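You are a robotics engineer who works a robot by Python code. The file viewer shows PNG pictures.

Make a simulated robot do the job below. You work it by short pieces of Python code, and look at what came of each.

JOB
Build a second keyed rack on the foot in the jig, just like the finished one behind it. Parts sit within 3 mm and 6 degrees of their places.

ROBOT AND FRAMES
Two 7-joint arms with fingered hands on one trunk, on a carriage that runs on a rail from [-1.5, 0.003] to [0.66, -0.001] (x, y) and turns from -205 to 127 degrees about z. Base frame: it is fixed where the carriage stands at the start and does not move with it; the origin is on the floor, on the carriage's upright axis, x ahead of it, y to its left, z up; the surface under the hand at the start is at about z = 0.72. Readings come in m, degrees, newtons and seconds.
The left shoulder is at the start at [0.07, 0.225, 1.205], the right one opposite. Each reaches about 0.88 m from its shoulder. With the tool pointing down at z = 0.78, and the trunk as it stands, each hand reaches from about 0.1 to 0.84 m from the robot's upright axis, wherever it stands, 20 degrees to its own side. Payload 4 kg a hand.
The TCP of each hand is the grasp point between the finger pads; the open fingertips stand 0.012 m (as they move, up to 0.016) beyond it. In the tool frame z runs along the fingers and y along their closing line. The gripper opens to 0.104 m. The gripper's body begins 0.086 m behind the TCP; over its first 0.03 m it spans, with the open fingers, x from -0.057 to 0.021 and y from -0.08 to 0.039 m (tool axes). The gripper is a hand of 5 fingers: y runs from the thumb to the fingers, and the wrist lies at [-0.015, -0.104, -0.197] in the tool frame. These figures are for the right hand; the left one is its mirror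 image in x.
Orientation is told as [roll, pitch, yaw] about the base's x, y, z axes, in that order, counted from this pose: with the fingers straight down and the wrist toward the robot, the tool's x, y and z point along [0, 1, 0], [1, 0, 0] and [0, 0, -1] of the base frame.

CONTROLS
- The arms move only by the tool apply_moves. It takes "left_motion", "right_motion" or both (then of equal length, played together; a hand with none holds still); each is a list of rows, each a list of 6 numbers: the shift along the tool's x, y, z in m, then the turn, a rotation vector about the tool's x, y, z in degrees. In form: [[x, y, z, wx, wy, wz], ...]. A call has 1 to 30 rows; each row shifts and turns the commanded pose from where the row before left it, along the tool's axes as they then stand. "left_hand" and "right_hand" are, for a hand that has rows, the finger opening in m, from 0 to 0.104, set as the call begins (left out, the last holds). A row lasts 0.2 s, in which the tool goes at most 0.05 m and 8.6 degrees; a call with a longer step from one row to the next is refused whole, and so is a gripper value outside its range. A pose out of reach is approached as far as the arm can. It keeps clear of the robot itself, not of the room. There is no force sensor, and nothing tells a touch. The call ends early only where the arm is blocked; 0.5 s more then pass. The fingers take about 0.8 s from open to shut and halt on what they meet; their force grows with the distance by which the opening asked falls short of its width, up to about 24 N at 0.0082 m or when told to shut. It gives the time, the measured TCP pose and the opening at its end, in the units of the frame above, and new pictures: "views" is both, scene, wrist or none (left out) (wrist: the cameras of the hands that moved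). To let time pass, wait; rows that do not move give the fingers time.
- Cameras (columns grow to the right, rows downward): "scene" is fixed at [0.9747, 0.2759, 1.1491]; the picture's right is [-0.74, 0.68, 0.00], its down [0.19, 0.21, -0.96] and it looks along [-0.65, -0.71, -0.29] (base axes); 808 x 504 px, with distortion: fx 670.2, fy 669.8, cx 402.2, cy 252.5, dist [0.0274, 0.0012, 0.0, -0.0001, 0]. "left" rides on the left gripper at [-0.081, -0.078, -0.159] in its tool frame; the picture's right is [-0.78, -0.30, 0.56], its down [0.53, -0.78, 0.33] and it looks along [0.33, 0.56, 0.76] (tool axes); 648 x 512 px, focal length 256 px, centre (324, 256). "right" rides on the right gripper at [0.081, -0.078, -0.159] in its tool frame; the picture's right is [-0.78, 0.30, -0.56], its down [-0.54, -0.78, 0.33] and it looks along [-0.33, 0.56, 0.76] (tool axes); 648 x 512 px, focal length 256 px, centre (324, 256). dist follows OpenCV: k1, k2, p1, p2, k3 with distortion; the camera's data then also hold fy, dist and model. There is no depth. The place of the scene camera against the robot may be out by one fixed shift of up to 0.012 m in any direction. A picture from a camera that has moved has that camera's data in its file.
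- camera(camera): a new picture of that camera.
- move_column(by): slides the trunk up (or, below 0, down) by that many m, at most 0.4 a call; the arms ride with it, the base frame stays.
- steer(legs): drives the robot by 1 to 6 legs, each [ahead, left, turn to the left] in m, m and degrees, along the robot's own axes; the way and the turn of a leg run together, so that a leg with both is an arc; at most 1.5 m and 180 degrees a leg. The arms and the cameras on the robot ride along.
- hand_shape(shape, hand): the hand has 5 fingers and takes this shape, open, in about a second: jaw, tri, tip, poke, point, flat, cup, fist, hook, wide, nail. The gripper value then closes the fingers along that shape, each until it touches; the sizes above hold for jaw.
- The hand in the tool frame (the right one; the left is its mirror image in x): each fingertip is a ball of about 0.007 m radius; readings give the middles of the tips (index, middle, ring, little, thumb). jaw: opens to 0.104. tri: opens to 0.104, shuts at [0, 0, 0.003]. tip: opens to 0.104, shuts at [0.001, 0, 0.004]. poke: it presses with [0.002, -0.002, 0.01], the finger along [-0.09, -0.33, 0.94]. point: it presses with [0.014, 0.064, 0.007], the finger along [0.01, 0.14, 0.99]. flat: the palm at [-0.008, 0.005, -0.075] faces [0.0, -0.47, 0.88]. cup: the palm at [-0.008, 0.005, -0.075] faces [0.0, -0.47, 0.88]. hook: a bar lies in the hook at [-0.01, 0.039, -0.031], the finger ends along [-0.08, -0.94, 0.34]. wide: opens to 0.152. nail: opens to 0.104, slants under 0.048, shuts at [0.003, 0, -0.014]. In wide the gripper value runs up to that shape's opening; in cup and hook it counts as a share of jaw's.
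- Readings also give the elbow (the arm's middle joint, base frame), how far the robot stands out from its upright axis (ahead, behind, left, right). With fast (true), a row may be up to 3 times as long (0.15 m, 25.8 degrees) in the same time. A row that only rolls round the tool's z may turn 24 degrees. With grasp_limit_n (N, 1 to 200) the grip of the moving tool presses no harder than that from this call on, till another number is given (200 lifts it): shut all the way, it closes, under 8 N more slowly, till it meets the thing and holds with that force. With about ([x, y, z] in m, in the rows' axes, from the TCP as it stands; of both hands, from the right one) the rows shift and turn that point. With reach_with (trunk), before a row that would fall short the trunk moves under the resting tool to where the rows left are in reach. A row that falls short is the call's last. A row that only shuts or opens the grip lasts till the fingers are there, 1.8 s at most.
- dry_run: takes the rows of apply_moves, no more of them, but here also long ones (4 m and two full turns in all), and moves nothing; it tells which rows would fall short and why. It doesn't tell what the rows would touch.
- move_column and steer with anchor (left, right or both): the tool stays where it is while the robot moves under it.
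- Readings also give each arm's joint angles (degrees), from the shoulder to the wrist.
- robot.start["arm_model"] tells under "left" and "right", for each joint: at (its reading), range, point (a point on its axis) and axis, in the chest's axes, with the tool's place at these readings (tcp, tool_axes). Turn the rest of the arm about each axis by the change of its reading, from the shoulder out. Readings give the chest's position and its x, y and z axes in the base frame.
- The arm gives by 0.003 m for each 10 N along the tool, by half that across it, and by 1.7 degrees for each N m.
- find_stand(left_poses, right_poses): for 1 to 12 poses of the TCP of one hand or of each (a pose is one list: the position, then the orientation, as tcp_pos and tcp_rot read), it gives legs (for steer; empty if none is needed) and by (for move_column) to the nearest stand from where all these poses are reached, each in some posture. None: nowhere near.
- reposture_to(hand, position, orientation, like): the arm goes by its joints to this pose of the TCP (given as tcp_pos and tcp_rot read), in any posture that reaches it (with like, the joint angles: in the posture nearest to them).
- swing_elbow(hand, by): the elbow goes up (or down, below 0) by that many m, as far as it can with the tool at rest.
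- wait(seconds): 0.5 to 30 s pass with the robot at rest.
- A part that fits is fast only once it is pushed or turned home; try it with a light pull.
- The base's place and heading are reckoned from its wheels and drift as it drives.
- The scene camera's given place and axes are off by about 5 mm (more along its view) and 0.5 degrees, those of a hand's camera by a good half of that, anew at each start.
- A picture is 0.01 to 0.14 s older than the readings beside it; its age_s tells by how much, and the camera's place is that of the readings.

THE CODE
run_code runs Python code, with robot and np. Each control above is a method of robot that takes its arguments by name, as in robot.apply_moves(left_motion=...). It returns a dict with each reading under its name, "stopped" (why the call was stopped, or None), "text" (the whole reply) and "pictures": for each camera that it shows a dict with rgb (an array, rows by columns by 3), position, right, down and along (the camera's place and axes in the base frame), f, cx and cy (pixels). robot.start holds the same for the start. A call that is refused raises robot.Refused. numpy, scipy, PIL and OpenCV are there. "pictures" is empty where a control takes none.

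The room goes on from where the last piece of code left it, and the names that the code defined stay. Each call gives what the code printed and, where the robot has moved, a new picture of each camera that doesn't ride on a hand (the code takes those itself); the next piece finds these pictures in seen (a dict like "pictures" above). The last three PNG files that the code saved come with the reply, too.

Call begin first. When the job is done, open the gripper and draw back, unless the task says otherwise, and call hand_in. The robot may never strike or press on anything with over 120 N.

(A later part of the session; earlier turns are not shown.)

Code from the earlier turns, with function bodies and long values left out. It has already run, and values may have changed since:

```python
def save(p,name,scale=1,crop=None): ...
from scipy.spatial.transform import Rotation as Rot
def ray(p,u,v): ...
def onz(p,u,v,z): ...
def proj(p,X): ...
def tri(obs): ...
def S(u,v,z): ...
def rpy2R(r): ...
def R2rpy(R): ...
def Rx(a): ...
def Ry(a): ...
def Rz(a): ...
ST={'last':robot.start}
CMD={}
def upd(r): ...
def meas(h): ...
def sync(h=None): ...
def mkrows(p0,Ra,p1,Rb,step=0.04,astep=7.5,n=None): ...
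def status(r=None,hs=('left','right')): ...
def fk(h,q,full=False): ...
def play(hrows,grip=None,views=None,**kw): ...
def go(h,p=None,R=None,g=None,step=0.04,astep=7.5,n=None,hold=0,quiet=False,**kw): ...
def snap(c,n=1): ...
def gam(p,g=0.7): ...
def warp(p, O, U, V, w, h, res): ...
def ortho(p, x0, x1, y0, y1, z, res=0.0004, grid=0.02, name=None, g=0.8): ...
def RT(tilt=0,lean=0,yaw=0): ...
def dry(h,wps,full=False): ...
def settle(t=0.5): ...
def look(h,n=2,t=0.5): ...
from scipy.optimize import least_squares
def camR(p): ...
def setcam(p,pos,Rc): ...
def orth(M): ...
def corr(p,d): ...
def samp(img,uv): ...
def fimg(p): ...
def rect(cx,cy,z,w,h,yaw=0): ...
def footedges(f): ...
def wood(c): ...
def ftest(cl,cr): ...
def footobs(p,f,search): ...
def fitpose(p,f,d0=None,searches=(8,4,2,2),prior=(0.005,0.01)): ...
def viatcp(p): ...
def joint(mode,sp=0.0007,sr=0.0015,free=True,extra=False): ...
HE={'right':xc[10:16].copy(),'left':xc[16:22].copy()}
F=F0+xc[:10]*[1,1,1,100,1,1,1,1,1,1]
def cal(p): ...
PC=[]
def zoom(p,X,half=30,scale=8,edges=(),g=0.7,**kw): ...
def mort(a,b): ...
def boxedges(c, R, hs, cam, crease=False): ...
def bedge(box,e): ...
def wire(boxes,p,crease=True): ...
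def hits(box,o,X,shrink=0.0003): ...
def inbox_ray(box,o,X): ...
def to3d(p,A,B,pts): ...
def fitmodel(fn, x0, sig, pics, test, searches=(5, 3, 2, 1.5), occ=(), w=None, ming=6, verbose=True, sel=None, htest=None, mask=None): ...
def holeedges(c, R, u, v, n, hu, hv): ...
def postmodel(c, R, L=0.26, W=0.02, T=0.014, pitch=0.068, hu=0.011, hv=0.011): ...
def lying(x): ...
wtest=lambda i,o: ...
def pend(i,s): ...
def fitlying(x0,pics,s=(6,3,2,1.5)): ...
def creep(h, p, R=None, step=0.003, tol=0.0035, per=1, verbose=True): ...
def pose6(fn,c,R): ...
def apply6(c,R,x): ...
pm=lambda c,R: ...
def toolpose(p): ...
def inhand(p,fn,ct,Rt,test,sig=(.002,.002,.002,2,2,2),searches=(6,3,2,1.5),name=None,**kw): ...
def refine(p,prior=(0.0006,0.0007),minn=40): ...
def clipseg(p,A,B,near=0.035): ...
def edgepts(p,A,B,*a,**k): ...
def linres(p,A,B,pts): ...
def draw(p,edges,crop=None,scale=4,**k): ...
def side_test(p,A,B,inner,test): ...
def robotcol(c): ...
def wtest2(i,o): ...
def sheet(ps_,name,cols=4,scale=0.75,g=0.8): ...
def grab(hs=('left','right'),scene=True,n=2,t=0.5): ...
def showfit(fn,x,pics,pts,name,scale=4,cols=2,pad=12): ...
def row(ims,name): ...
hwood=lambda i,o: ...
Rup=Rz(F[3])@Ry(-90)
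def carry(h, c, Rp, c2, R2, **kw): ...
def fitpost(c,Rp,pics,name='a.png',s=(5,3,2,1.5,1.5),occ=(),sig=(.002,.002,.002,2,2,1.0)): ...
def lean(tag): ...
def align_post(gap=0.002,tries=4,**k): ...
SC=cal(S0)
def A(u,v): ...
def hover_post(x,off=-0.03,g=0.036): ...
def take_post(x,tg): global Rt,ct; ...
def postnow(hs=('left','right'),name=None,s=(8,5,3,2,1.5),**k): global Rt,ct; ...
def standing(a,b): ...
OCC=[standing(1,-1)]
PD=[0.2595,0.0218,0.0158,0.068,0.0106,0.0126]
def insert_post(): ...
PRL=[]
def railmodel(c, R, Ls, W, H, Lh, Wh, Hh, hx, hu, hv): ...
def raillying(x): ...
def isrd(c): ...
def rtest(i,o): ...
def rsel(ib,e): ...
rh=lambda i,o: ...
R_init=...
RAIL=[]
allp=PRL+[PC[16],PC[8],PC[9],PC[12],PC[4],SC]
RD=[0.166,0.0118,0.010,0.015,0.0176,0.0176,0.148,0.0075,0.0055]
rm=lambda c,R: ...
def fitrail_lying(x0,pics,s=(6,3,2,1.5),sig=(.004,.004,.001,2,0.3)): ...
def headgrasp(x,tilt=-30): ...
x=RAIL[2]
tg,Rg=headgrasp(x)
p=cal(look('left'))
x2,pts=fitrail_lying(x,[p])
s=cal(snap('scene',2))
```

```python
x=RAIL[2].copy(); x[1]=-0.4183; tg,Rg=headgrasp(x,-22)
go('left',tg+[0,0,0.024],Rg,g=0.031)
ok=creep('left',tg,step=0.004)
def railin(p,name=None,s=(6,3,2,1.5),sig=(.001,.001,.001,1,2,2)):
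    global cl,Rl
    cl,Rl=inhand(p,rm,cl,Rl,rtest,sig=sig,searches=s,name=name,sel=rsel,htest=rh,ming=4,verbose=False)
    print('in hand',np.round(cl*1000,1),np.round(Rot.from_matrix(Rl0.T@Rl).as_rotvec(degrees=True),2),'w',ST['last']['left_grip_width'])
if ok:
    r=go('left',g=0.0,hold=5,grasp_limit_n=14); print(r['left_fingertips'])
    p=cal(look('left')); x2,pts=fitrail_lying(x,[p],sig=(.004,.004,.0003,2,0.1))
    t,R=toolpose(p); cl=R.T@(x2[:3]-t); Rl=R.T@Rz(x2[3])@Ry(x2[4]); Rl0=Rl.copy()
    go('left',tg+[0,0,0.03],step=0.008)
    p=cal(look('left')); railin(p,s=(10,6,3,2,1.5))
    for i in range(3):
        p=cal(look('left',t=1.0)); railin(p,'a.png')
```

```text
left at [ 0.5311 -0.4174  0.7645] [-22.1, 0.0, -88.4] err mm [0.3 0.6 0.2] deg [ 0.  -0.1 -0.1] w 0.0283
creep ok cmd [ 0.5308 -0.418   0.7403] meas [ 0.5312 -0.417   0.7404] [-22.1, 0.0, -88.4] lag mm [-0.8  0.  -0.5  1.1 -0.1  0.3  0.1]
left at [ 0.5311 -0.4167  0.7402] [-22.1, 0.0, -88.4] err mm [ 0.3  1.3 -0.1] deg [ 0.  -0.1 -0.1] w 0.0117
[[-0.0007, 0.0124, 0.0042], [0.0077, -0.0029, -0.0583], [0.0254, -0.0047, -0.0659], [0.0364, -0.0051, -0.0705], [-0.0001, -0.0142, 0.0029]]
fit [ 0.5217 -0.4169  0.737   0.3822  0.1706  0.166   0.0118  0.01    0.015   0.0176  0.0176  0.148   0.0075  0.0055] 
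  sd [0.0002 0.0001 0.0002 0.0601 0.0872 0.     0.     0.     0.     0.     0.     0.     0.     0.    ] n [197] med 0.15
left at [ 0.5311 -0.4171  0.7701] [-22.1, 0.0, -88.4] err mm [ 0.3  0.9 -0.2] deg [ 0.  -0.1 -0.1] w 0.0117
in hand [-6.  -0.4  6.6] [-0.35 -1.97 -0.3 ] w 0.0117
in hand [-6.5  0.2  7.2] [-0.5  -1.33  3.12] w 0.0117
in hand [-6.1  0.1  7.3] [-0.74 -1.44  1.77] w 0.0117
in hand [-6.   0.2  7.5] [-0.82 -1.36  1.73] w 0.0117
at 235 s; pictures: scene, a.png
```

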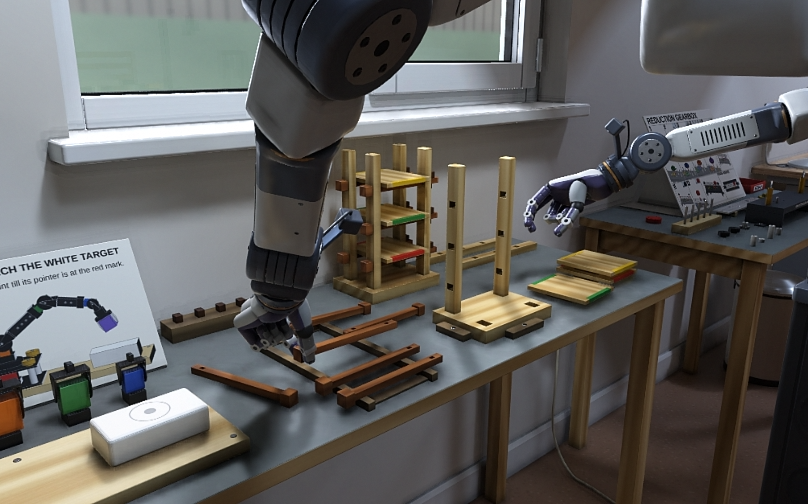

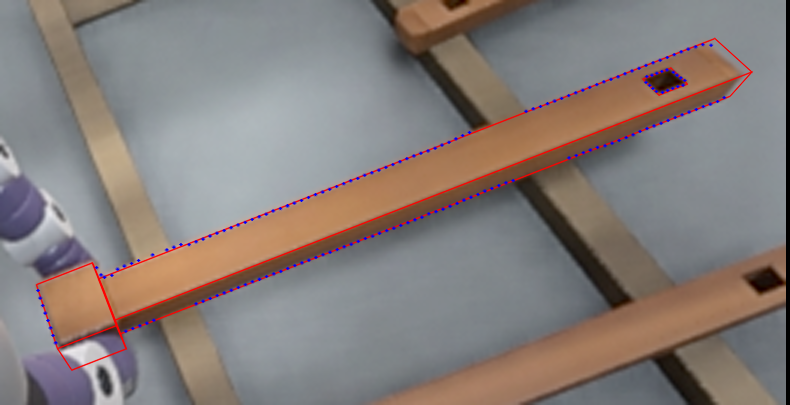

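```python
def trial(n=8):
    global cl,Rl
    out=[]
    for i in range(n):
        go('left',CMD['left'][0]+[0.004*(-1)**(i//2),0,0],quiet=True); p=cal(snap('left'))
        cl,Rl=inhand(p,rm,cl,Rl,rtest,sig=(.0003,.001,.0003,0.2,2,2),searches=(9,4,2),sel=rsel,htest=rh,ming=4,verbose=False)
        out.append(Rot.from_matrix(Rl0.T@Rl).as_rotvec(degrees=True)[1:])
    out=np.array(out); print('pitch',np.round(out[:,0],1),'yaw',np.round(out[:,1],1),'w',ST['last']['left_grip_width'])
trial(8)
go('left',quiet=True,grasp_limit_n=7,hold=3); trial(12)
```

```text
pitch [-1.4 -1.4 -1.4 -1.4 -1.4 -1.4 -1.6 -1.6] yaw [1.7 1.7 1.7 1.7 1.7 1.7 0.6 0.5] w 0.0116
pitch [-3.3 -4.2 -4.3 -4.2 -4.2 -4.  -4.  -4.1 -4.2 -4.1 -4.4 -4.3] yaw [-2.  -0.3 -0.1 -0.1 -0.1  1.8  4.1  2.6  2.6  2.6  2.6  2.6] w 0.0119
at 248 s; pictures: scene
```

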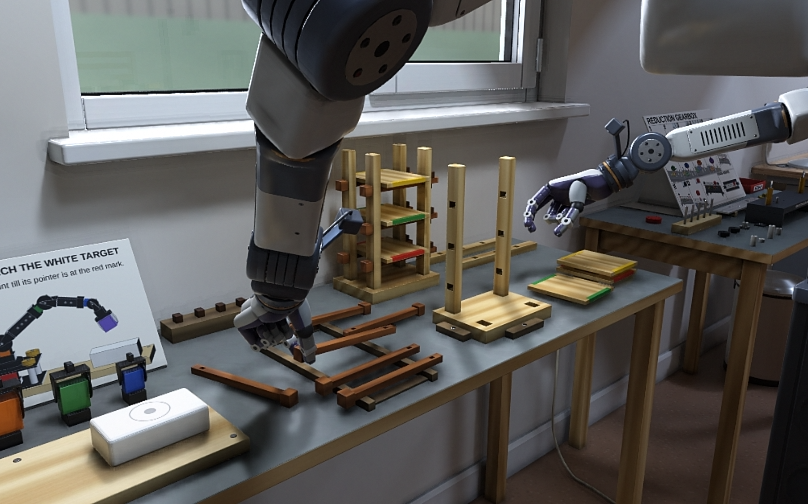

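```python
go('left',quiet=True,grasp_limit_n=200,hold=3); trial(16); print(cl, ST['last']['left_fingertips'])
```

```text
pitch [-4.5 -4.5 -4.7 -4.8 -4.8 -4.8 -4.9 -4.8 -4.9 -5.  -5.9 -5.8 -5.7 -5.5 -5.5 -5.5] yaw [ 2.2  2.6  1.7  1.6  1.6  1.7  1.7  1.6  1.7  1.2 -2.9 -2.7 -2.2 -1.1 -1.1 -1. ] w 0.0103
[-0.0058  0.0001  0.0073] [[-0.0014, 0.0117, 0.0041], [0.0081, -0.0019, -0.0584], [0.0247, -0.0042, -0.0652], [0.0369, -0.0063, -0.0713], [0.0004, -0.0136, 0.003]]
at 259 s; pictures: scene
```

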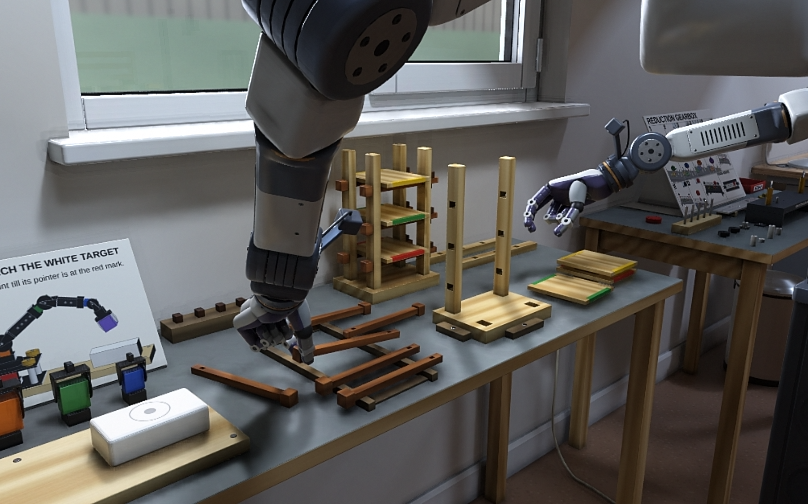

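```python
RF=Rz(F[3])
def hole(a,b,lev): return mort(a,b)+[0,0,0.112+(lev-1)*0.068]
def railgoal(b,lev,out):  # head's inner face, `out` m before the post
    return hole(1,b,lev)+RF@np.array([0.008+out,0,0])
def railworld(): 
    p,R=CMD['left']; return p+R@cl,R@Rl
go('left',CMD['left'][0]+[0,0,0.025],grasp_limit_n=14)
c,Rp=railworld(); carry('left',c,Rp,railgoal(-1,0,0.185),RF,step=0.03)
go('right',(0.13,-0.335,0.82),RT(30),g=0.02)
pics=grab()
railin(pics[0],s=(10,6,3,2,1.5),sig=(.0005,.001,.0005,0.5,2,3))
t,R=toolpose(pics[0]); c,Rp=t+R@cl,R@Rl
sheet([draw(q,wire(rm(c,Rp)[0]+OCC,q),crop=(0,0,648,512) if i<2 else (240,140,564,396),scale=1.4 if i<2 else 2.8) for i,q in enumerate(pics)],'a.png',2,1)
```

```text
left at [ 0.5302 -0.4171  0.7938] [-22.1, 0.0, -88.4] err mm [-0.6  0.9 -1.5] deg [ 0.  -0.1 -0.1] w 0.01
left at [ 0.4224 -0.4324  0.79  ] [-27.3, 0.3, -87.8] err mm [-0.3  1.4 -0.2] deg [-0.1 -0.2  0.1] w 0.0109
right at [ 0.1293 -0.3371  0.8233] [29.7, 0.2, -89.9] err mm [-0.7 -2.1  3.3] deg [0.2 0.3 0.1] w 0.0212
in hand [-7.2 -0.1  7.7] [ 0.16 -4.54 -2.56] w 0.011
at 263 s; pictures: scene, a.png
```

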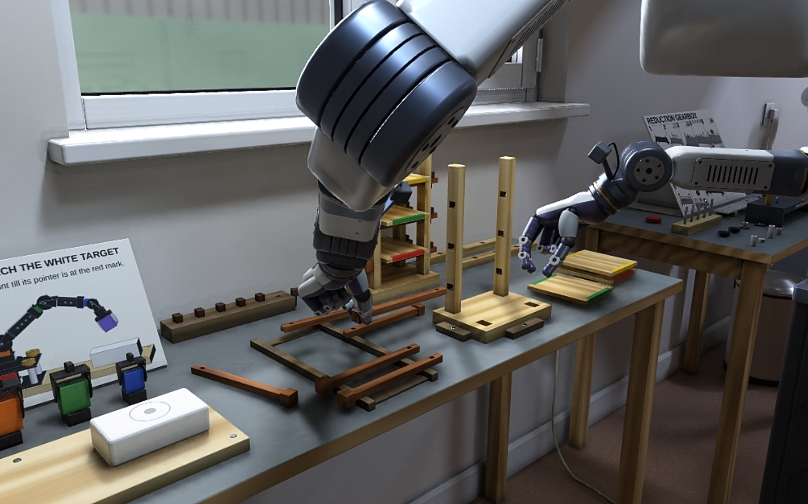

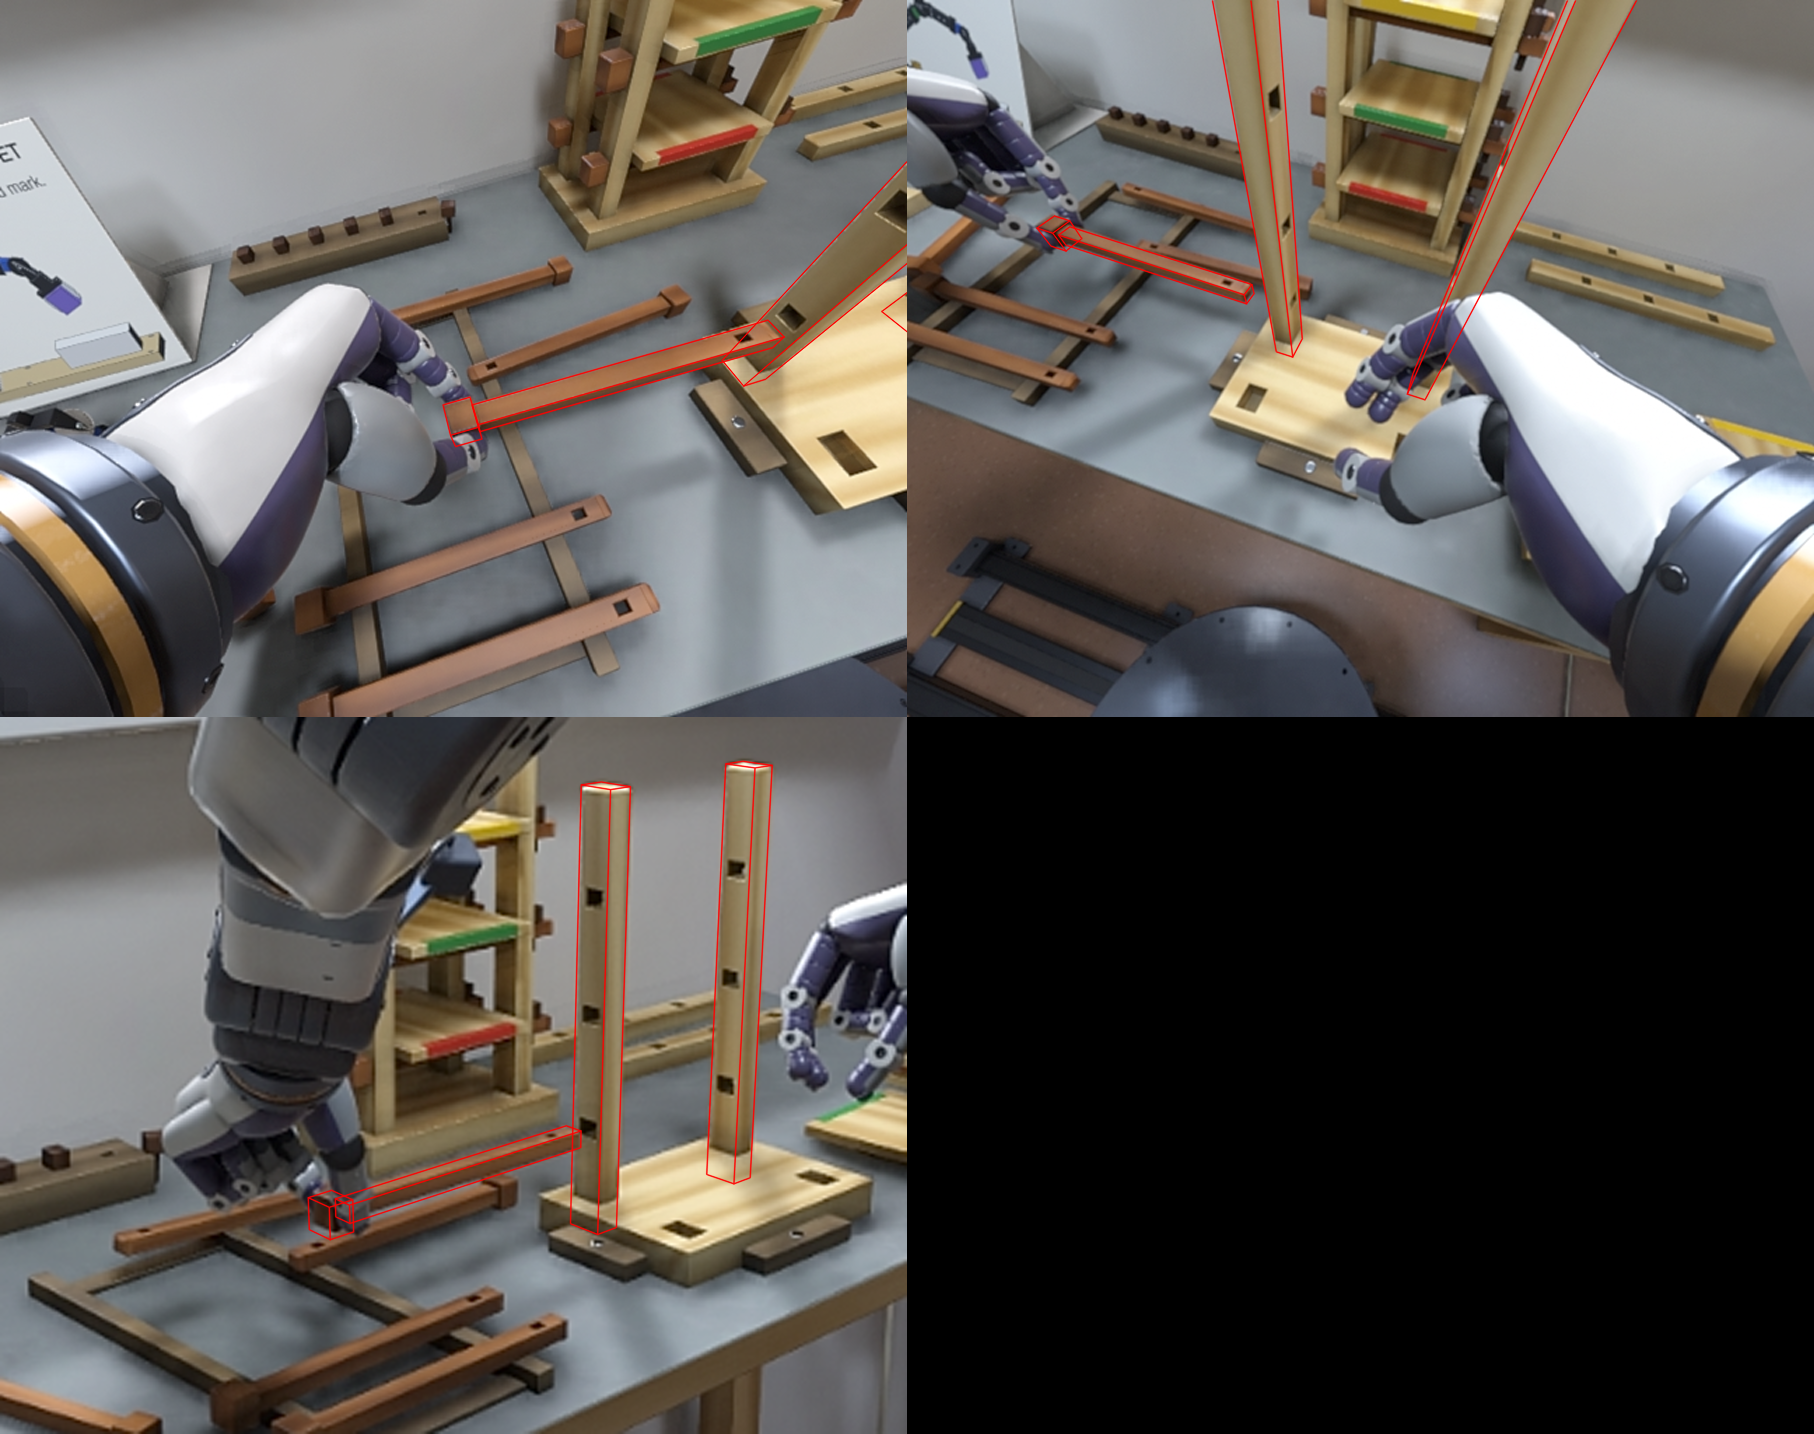

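```python
POSTS=[(1,-1),(-1,-1)]; PARTS=[]   # other boxes standing in the rack (for occlusion)
def rackboxes(): return [(standing(a,b)[0],Rup,np.array(PD[:3])/2) for a,b in POSTS]
def rackobs(p,s,held=()):
    out=[]; o=p['position']; bx=rackboxes(); occ=list(PARTS)+list(held); E=footedges(F)
    def add(A,B,pts,wgt,me=None,zmin=False):
        if not len(pts): return
        X=to3d(p,A,B,pts); ok=np.ones(len(X),bool)
        for j,ob in enumerate(bx):
            if j!=me: ok&=~hits((ob[0],ob[1],ob[2]+0.001),o,X)
        for ob in occ: ok&=~hits((ob[0],ob[1],ob[2]+0.0015),o,X)
        if zmin: ok&=(X[:,2]>F[2]+0.002)&(X[:,2]<0.98)
        if ok.any(): out.append((A,B,pts[ok],wgt))
    ms=[(1,1),(1,-1),(-1,1),(-1,-1)]
    for k,pts in footobs(p,F,s):
        if k>=4 and ms[(k-4)//4] in POSTS: continue
        add(*E[k],pts,0.6 if k<4 else 1)
    for j,b in enumerate(bx):
        for e in boxedges(*b,o):
            if e[0]!=0: continue
            A,B=bedge(b,e); add(A,B,edgepts(p,A,B,s,side_test(p,A,B,b[0],wtest2),ming=4,spacing=4),0.6,j,True)
        for A,B,inner,nn in pm(b[0],b[1])[1]:
            if (o-A)@nn/np.linalg.norm(o-A)<0.3: continue
            add(A,B,edgepts(p,A,B,min(s,2.5),side_test(p,A,B,inner,hwood),margin=1.5,spacing=1.5),1,j)
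    return out
def refine2(p,held=(),prior=(0.0007,0.001),searches=(3,1.5),verbose=False):
    p=cal(p); d=np.zeros(6)
    for s in searches:
        obs=rackobs(corr(p,d),s,held)
        if sum(len(o[2]) for o in obs)<30: return p
        def res(x):
            q=corr(p,x); r=np.concatenate([linres(q,A,B,pts)*w for A,B,pts,w in obs]); c=0.4
            return np.concatenate([np.sign(r)*np.sqrt(2*c*c*np.log1p(r*r/(2*c*c)))/1.0,x[:3]/prior[0],x[3:]/prior[1]])
        o=least_squares(res,d,x_scale=0.001,max_nfev=15); d=o.x
    if verbose: print(p.get('hand','scene'),np.round(camR(p)@d[:3]*1000,1),np.round(np.degrees(d[3:]),2),sum(len(o_[2]) for o_ in obs),round(np.median(np.abs(o.fun)),2))
    q=corr(p,d); q['dcorr']=d; return q
hb=rm(c,Rp)[0]
raw=[snap('left',2),snap('right',2),snap('scene',4)]
q=refine2(raw[2],hb,prior=(0.003,0.004),verbose=True)
R1=orth(camR(raw[2])); HE['scene']=np.concatenate([R1.T@(q['position']-raw[2]['position']),Rot.from_matrix(R1.T@camR(q)).as_rotvec()])
pics=[refine2(r_,hb,verbose=True) for r_ in raw]
def fitrail(c,Rp,pics,name=None,s=(5,3,2,1.5),sig=(.001,.001,.001,1,1.5,1.5)):
    f=pose6(rm,c,Rp)
    def mask(ip,X,pts):
        ok=np.ones(len(X),bool)
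        for b in rackboxes(): ok&=~hits((b[0],b[1],b[2]+0.002),pics[ip]['position'],X)
        return ok
    x,pts=fitmodel(f,np.zeros(6),sig,pics,rtest,searches=s,ming=4,htest=rh,sel=rsel,occ=PARTS,mask=mask,verbose=False)
    c,Rp=apply6(c,Rp,x)
    if name: showfit(f,x,pics,pts,name,4,3)
    return c,Rp,[len(q) for q in pts]
c,Rp,n=fitrail(c,Rp,pics,'a.png'); tip=c-RD[0]*Rp[:,0]
print(n,'tip',np.round(RF.T@(tip-railgoal(-1,0,0))*1000,1),'head',np.round(RF.T@(c-railgoal(-1,0,0))*1000,1),Rot.from_matrix(Rp@RF.T).as_rotvec(degrees=True))
```

```text
scene [ 1.5 -0.4  0.2] [-0.01  0.04 -0.02] 285 0.1
left [ 0.2 -0.6 -0.3] [-0.03  0.01 -0.04] 236 0.22
right [-0.1  0.5 -0.2] [ 0.   -0.02  0.04] 421 0.16
scene [ 0.1 -0.   0. ] [-0.  0. -0.] 286 0.1
[173, 87, 61] tip [17.9  6.2  0.7] head [183.9   3.4   1.6] [ 1.1812 -0.3142 -0.9406]
at 263 s; pictures: a.png
```

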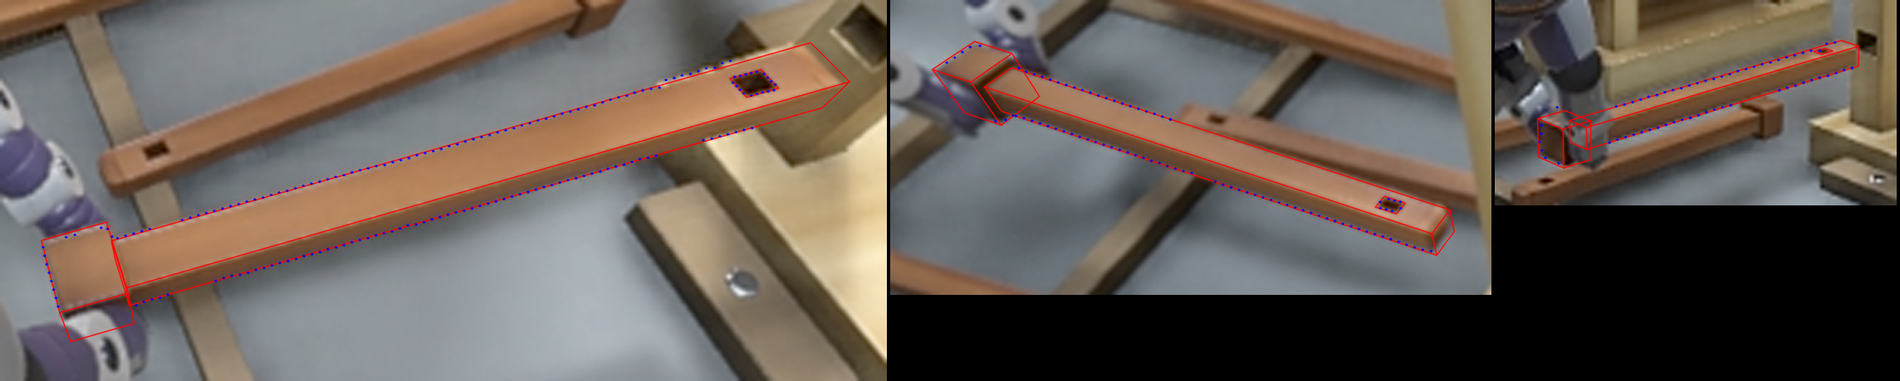

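```python
def railnow(b,lev,name=None,hs=('left','right'),t=0):
    global cl,Rl
    if t: settle(t)
    raw=[snap(h,1) for h in hs]+[snap('scene',1)]
    p=cal(raw[0]); tt,R=toolpose(p)
    occ=[(q[0],q[1],q[2]+0.002) for q in rackboxes()]+list(PARTS)
    a,B=inhand(p,rm,cl,Rl,rtest,sig=(.0003,.0005,.0003,0.1,0.7,3),searches=(12,6,3),sel=rsel,htest=rh,ming=4,verbose=False,occ=occ)
    hb=rm(tt+R@a,R@B)[0]; pics=[refine2(r_,hb) for r_ in raw]; tt,R=toolpose(pics[0])
    c,Rp,n=fitrail(tt+R@a,R@B,pics,name,sig=(.001,.001,.001,0.3,1.5,1.5))
    cl,Rl=R.T@(c-tt),R.T@Rp
    g=railgoal(b,lev,0); tip=RF.T@(c-RD[0]*Rp[:,0]-g); hd=RF.T@(c-g)
    print(n,'tip',np.round(tip*1000,1),'head',np.round(hd*1000,1),'rot',np.round(Rot.from_matrix(Rp@RF.T).as_rotvec(degrees=True),1))
    return c,Rp,tip,hd,pics
def noroll(Rp):
    # nearest orientation with the rail's axis along the holes
    v=np.cross(Rp[:,0],RF[:,0]); return Rot.from_rotvec(v).as_matrix()@Rp
def enter1(b,lev,tries=6):
    for i in range(tries):
        c,Rp,tip,hd,pics=railnow(b,lev)
        if tip[0]<0.006 and np.abs(tip[1:]).max()<0.0013:
            p0=CMD['left'][0]-RF@np.array([0,tip[1],tip[2]])*0.8
            rows=mkrows(*CMD['left'],p0,CMD['left'][1],n=1)+mkrows(p0,CMD['left'][1],p0-RF[:,0]*(tip[0]+0.006),CMD['left'][1],n=2)
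            r=play({'left':rows}); CMD['left']=(p0-RF[:,0]*(tip[0]+0.006),CMD['left'][1])
            print('lag',np.round((meas('left')[0]-CMD['left'][0])*1000,1),r['stopped'])
            return railnow(b,lev,'a.png')
        if np.abs(hd[1:]).max()<0.004 and tip[0]<0.006:
            go('left',CMD['left'][0]-RF@np.array([tip[0]-0.003,tip[1],tip[2]]),quiet=True)
        else: carry('left',c,Rp,railgoal(b,lev,RD[0]+0.003),noroll(Rp),quiet=True,step=0.01)
    return railnow(b,lev,'a.png')
c,Rp,tip,hd,pics=enter1(-1,0)
row([zoom(q,railgoal(-1,0,0),k,s_) for q,k,s_ in zip(pics,(30,20,20),(10,15,15))],'b.png')
```

```text
[174, 87, 59] tip [17.9  6.2  0.8] head [183.9   3.5   1.6] rot [ 0.5 -0.3 -0.9]
[177, 102, 44] tip [ 3.4 -8.8  1.1] head [169.2  -1.3   1. ] rot [0.8 0.  2.6]
[156, 82, 40] tip [ 2.6 -1.3 -1. ] head [168.4   6.7  -0.3] rot [ 0.9 -0.3  2.8]
lag [1.3 0.8 0.4] None
[154, 67, 39] tip [-5.7 -0.3 -0.2] head [160.1   8.1   1.2] rot [ 1.2 -0.5  2.9]
at 265 s; pictures: scene, a.png, b.png
```

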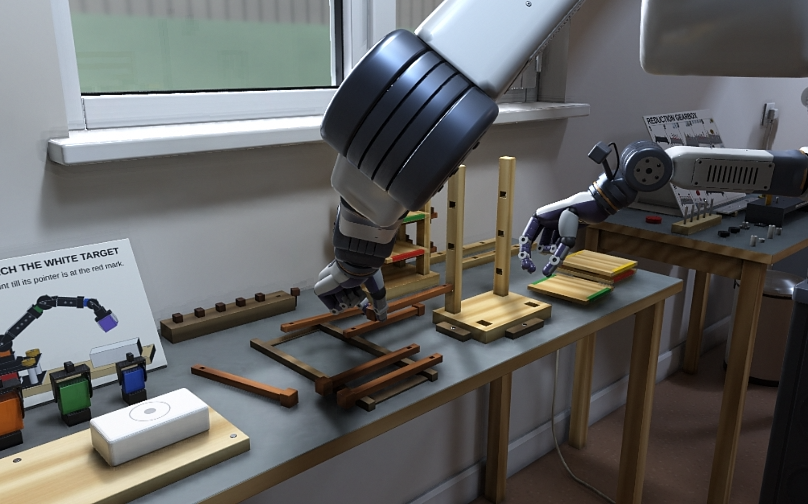

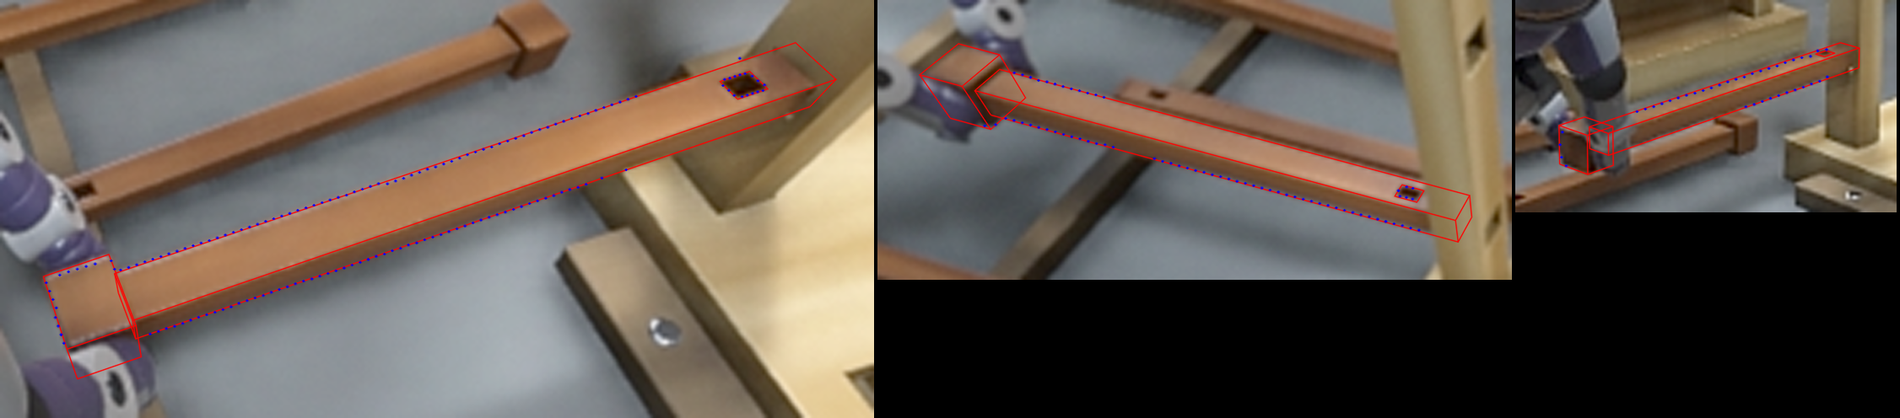

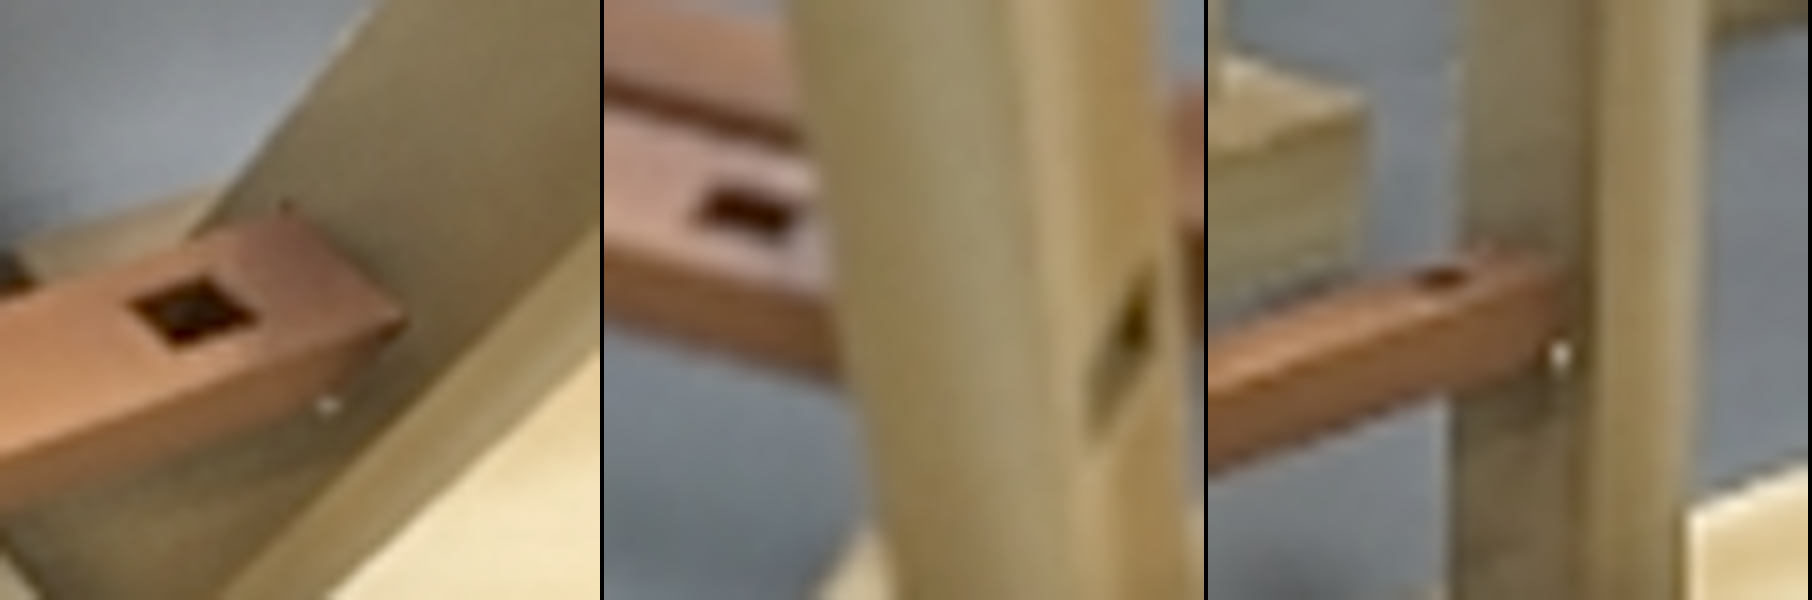

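```python
def slide(b,lev,c,Rp,totip,rot=False):
    g=railgoal(b,lev,RD[0]+totip)
    return carry('left',c,Rp,g,noroll(Rp) if rot else Rp,step=0.006,quiet=True)
slide(-1,0,c,Rp,-0.007,rot=True)
c,Rp,tip,hd,pics=railnow(-1,0)
for tx in (-0.025,-0.055,-0.09,-0.119):
    slide(-1,0,c,Rp,tx); print('lag',np.round((meas('left')[0]-CMD['left'][0])*1000,1))
    c,Rp,tip,hd,pics=railnow(-1,0,'a.png')
    if abs(tip[0]-tx)>0.003: break
sheet(pics,'b.png',3,1)
```

```text
[147, 66, 51] tip [-7.8 -0.2 -0.4] head [158.2   0.8   0.2] rot [ 1.4 -0.2  0.4]
lag [-0.1 -0.9 -0.2]
[124, 55, 44] tip [-23.5  -0.9  -0.8] head [142.5  -2.   -1.5] rot [ 1.5  0.2 -0.4]
lag [ 1.3  1.1 -0. ]
[99, 69, 35] tip [-55.1  -1.5  -0.5] head [110.8   1.5  -0.1] rot [ 1.8 -0.1  1. ]
lag [ 0.5  0.5 -2.1]
[102, 80, 39] tip [-91.3  -0.2   0.6] head [74.7  0.  -0.1] rot [1.8 0.3 0.1]
lag [ 0.2 -0.2 -0.5]
[87, 68, 38] tip [-118.6   -0.2   -0.6] head [47.4 -0.1  0.8] rot [ 2.  -0.5  0.1]
at 272 s; pictures: scene, a.png, b.png
```

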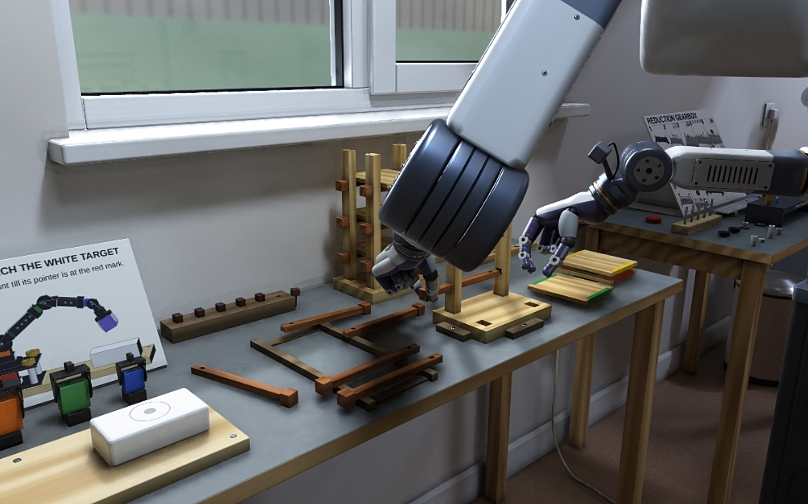

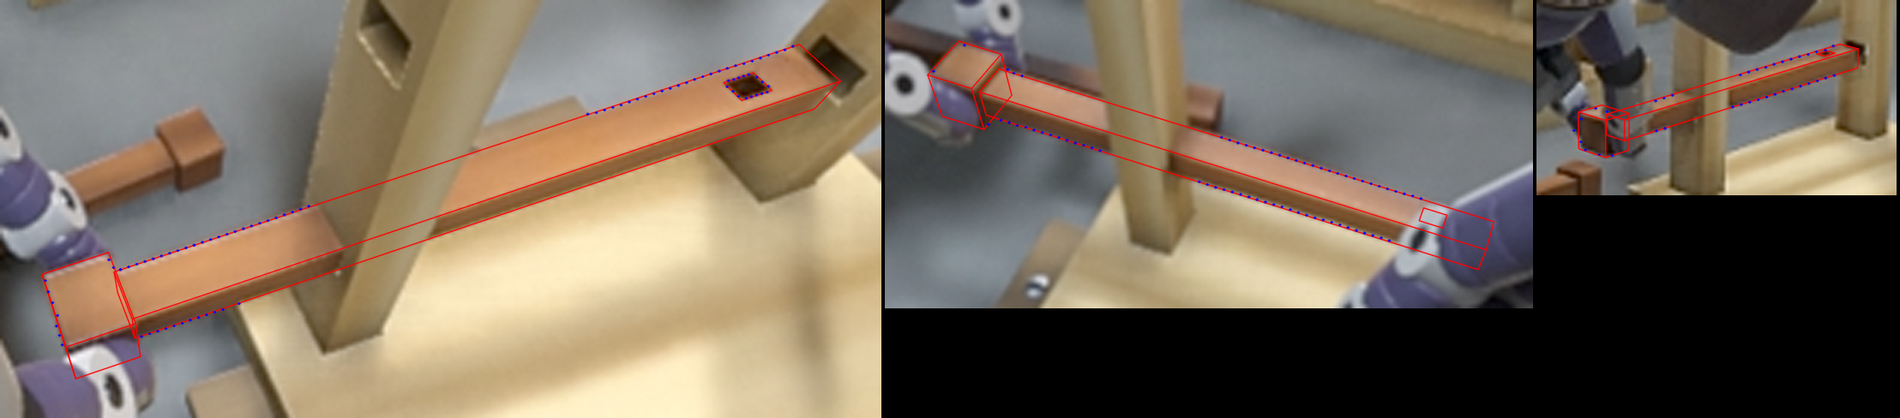

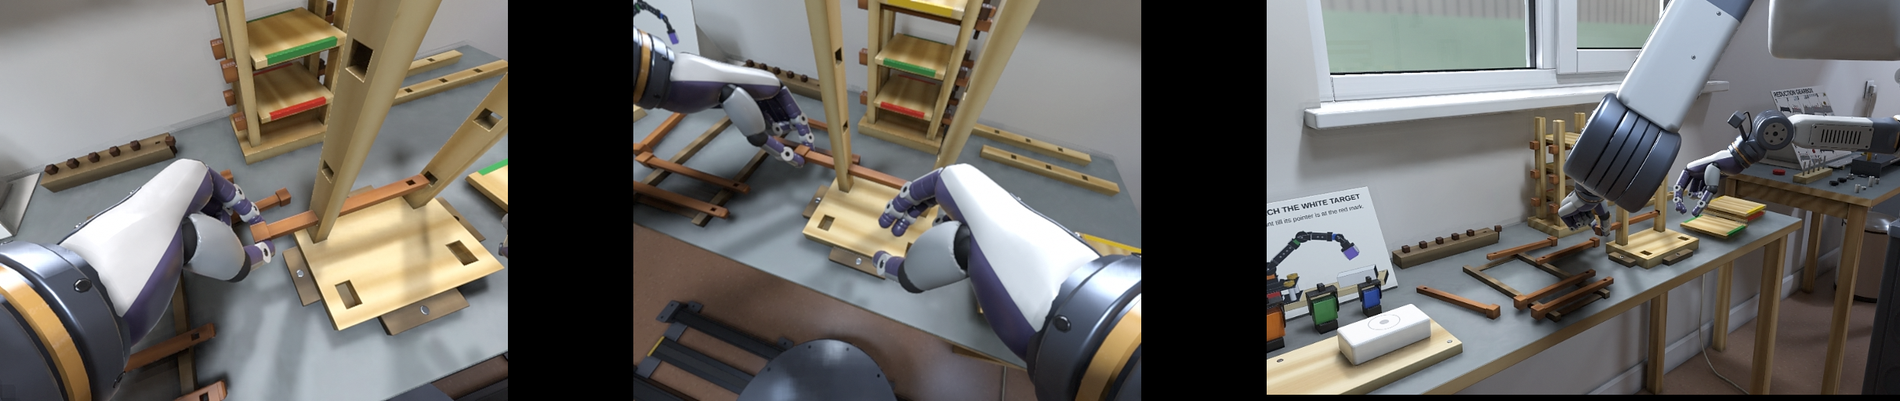

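```python
for tx in (-0.130,-0.145,-0.162):
    slide(-1,0,c,Rp,tx); print('lag',np.round((meas('left')[0]-CMD['left'][0])*1000,1))
    c,Rp,tip,hd,pics=railnow(-1,0,'a.png')
    if abs(tip[0]-tx)>0.003: break
else:
    creep('left',CMD['left'][0]-RF[:,0]*(hd[0]+0.002),step=0.0015,tol=0.003)
    c,Rp,tip,hd,pics=railnow(-1,0,'a.png')
row([zoom(q,railgoal(-1,0,0),k,s_) for q,k,s_ in zip(pics,(40,30,20),(7.5,10,15))],'b.png')
```

```text
lag [ 0.4  0.5 -0.6]
[76, 64, 27] tip [-130.9   -0.1   -0. ] head [35.1 -0.1  0.5] rot [ 2.  -0.2  0. ]
lag [-0.4 -0.  -1.5]
[48, 62, 17] tip [-145.     0.4    1. ] head [21.  -0.6 -0.4] rot [ 1.9  0.5 -0.4]
lag [ 0.7  0.5 -1. ]
[41, 51, 18] tip [-160.6    1.2    3.4] head [5.4 0.8 0.2] rot [ 1.8  1.1 -0.2]
creep HALT cmd [ 0.2367 -0.4347  0.7876] meas [ 0.2399 -0.4347  0.7867] [-28.1, 0.3, -89.9] lag mm [1.8 1.8 2.9 2.1 3.2]
[39, 50, 15] tip [-165.6    0.1    2.2] head [0.3 1.3 0.7] rot [1.7 0.5 0.4]
at 277 s; pictures: scene, a.png, b.png
```

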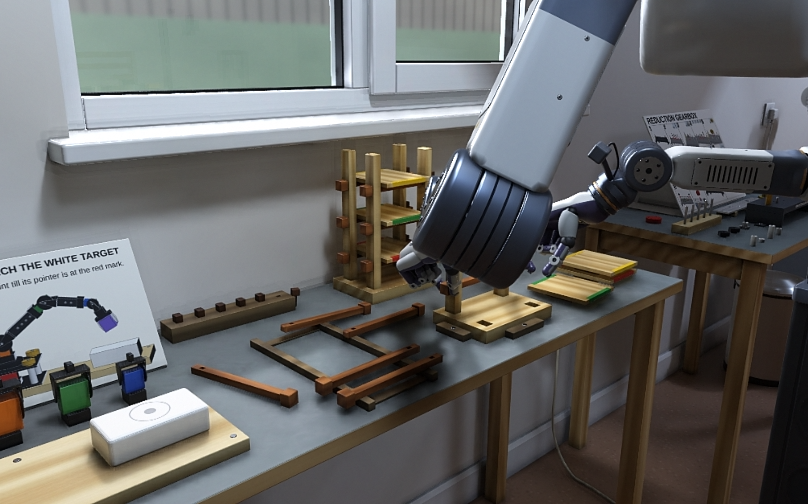

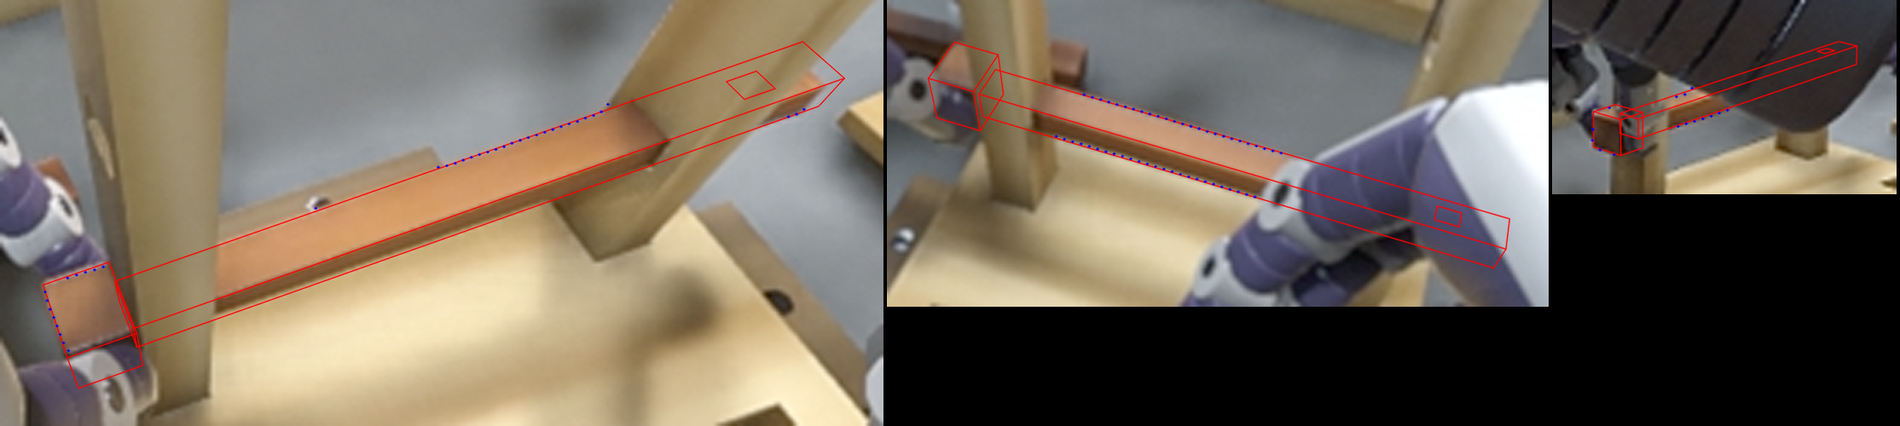

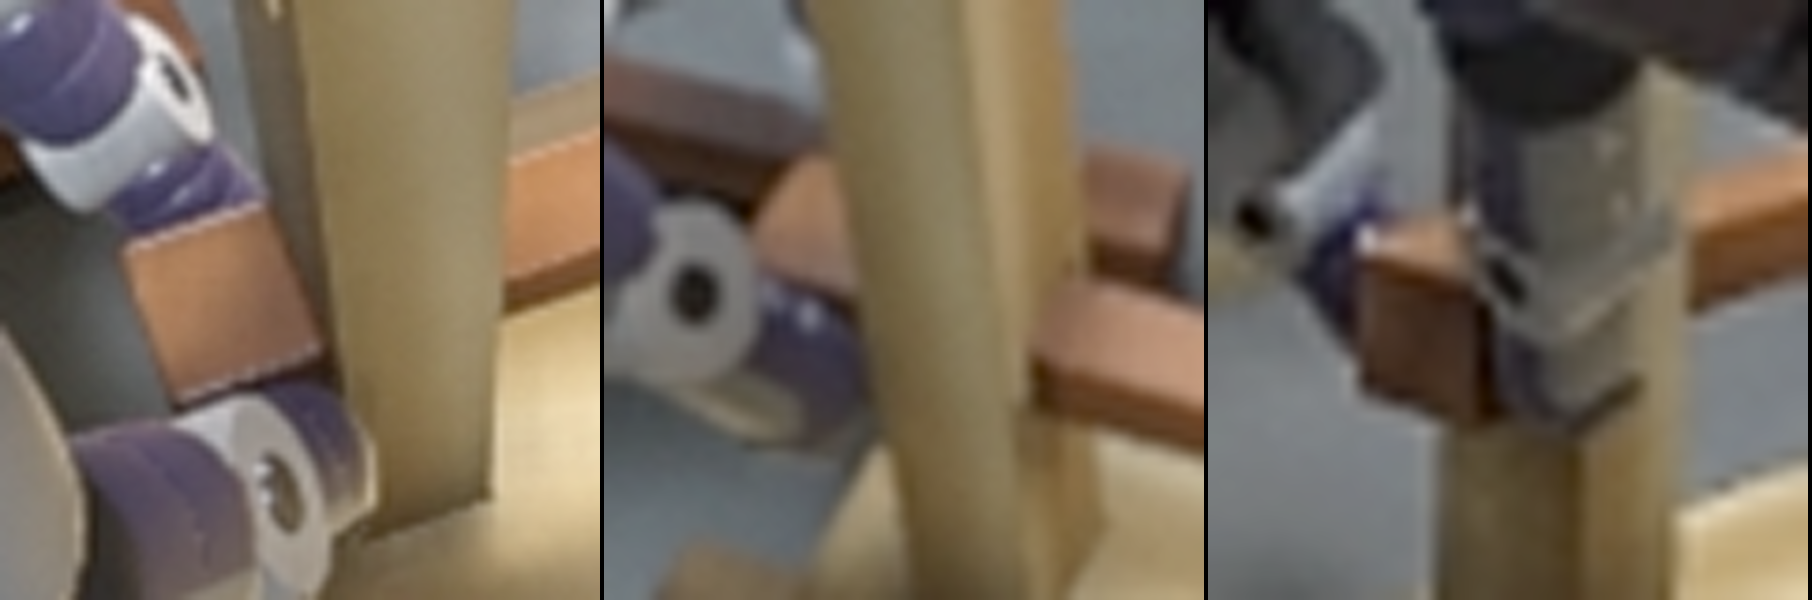

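```python
go('left',CMD['left'][0]+[0.0015,0,0],quiet=True)
go('left',g=0.034,hold=3,quiet=True)
go('left',CMD['left'][0]+[0.03,0,0.01],step=0.015)
go('left',(0.40,-0.45,0.84),RT(-22))
go('right',(0.03,-0.36,0.84),RT(35))
go('right',(0.02,-0.43,0.82),RT(35))
settle()
def railplaced(b,lev): return rm(railgoal(b,lev,0),RF)[0]
hb=railplaced(-1,0)
pics=[refine2(snap(h,2),hb,verbose=True) for h in ('left','right','scene')]
c,Rp,n=fitrail(railgoal(-1,0,0),RF,pics,'a.png',sig=(.002,.0003,.0003,.3,.2,.2)); print(n,c-railgoal(-1,0,0))
row([zoom(pics[1],c-0.148*RF[:,0],30,12),zoom(pics[2],c-0.148*RF[:,0],20,18)],'b.png')
```

```text
left at [ 0.2707 -0.434   0.7959] [-28.0, 0.3, -90.0] err mm [ 2.5  0.7 -1.7] deg [-0.1 -0.3 -0.1] w 0.0347
left at [ 0.3991 -0.4481  0.8389] [-22.3, -0.1, -89.7] err mm [-0.9  1.9 -1.1] deg [-0.1  0.3  0.3] w 0.0347
right at [ 0.0289 -0.3591  0.8424] [34.9, 0.1, -89.9] err mm [-1.1  0.9  2.4] deg [0.1 0.1 0.1] w 0.0207
right at [ 0.0195 -0.4303  0.8207] [34.9, 0.3, -89.8] err mm [-0.5 -0.3  0.7] deg [0.3 0.1 0.2] w 0.0207
left [ 0.7 -1.4 -0.2] [ 0.02 -0.03 -0.  ] 267 0.14
right [ 0.5 -0.2 -0.5] [ 0.04 -0.01  0.06] 601 0.14
scene [ 0.2 -0.1  0. ] [ 0.   -0.01  0.  ] 266 0.1
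[17, 74, 36] [ 0.0008  0.0001 -0.0002]
at 284 s; pictures: scene, a.png, b.png
```

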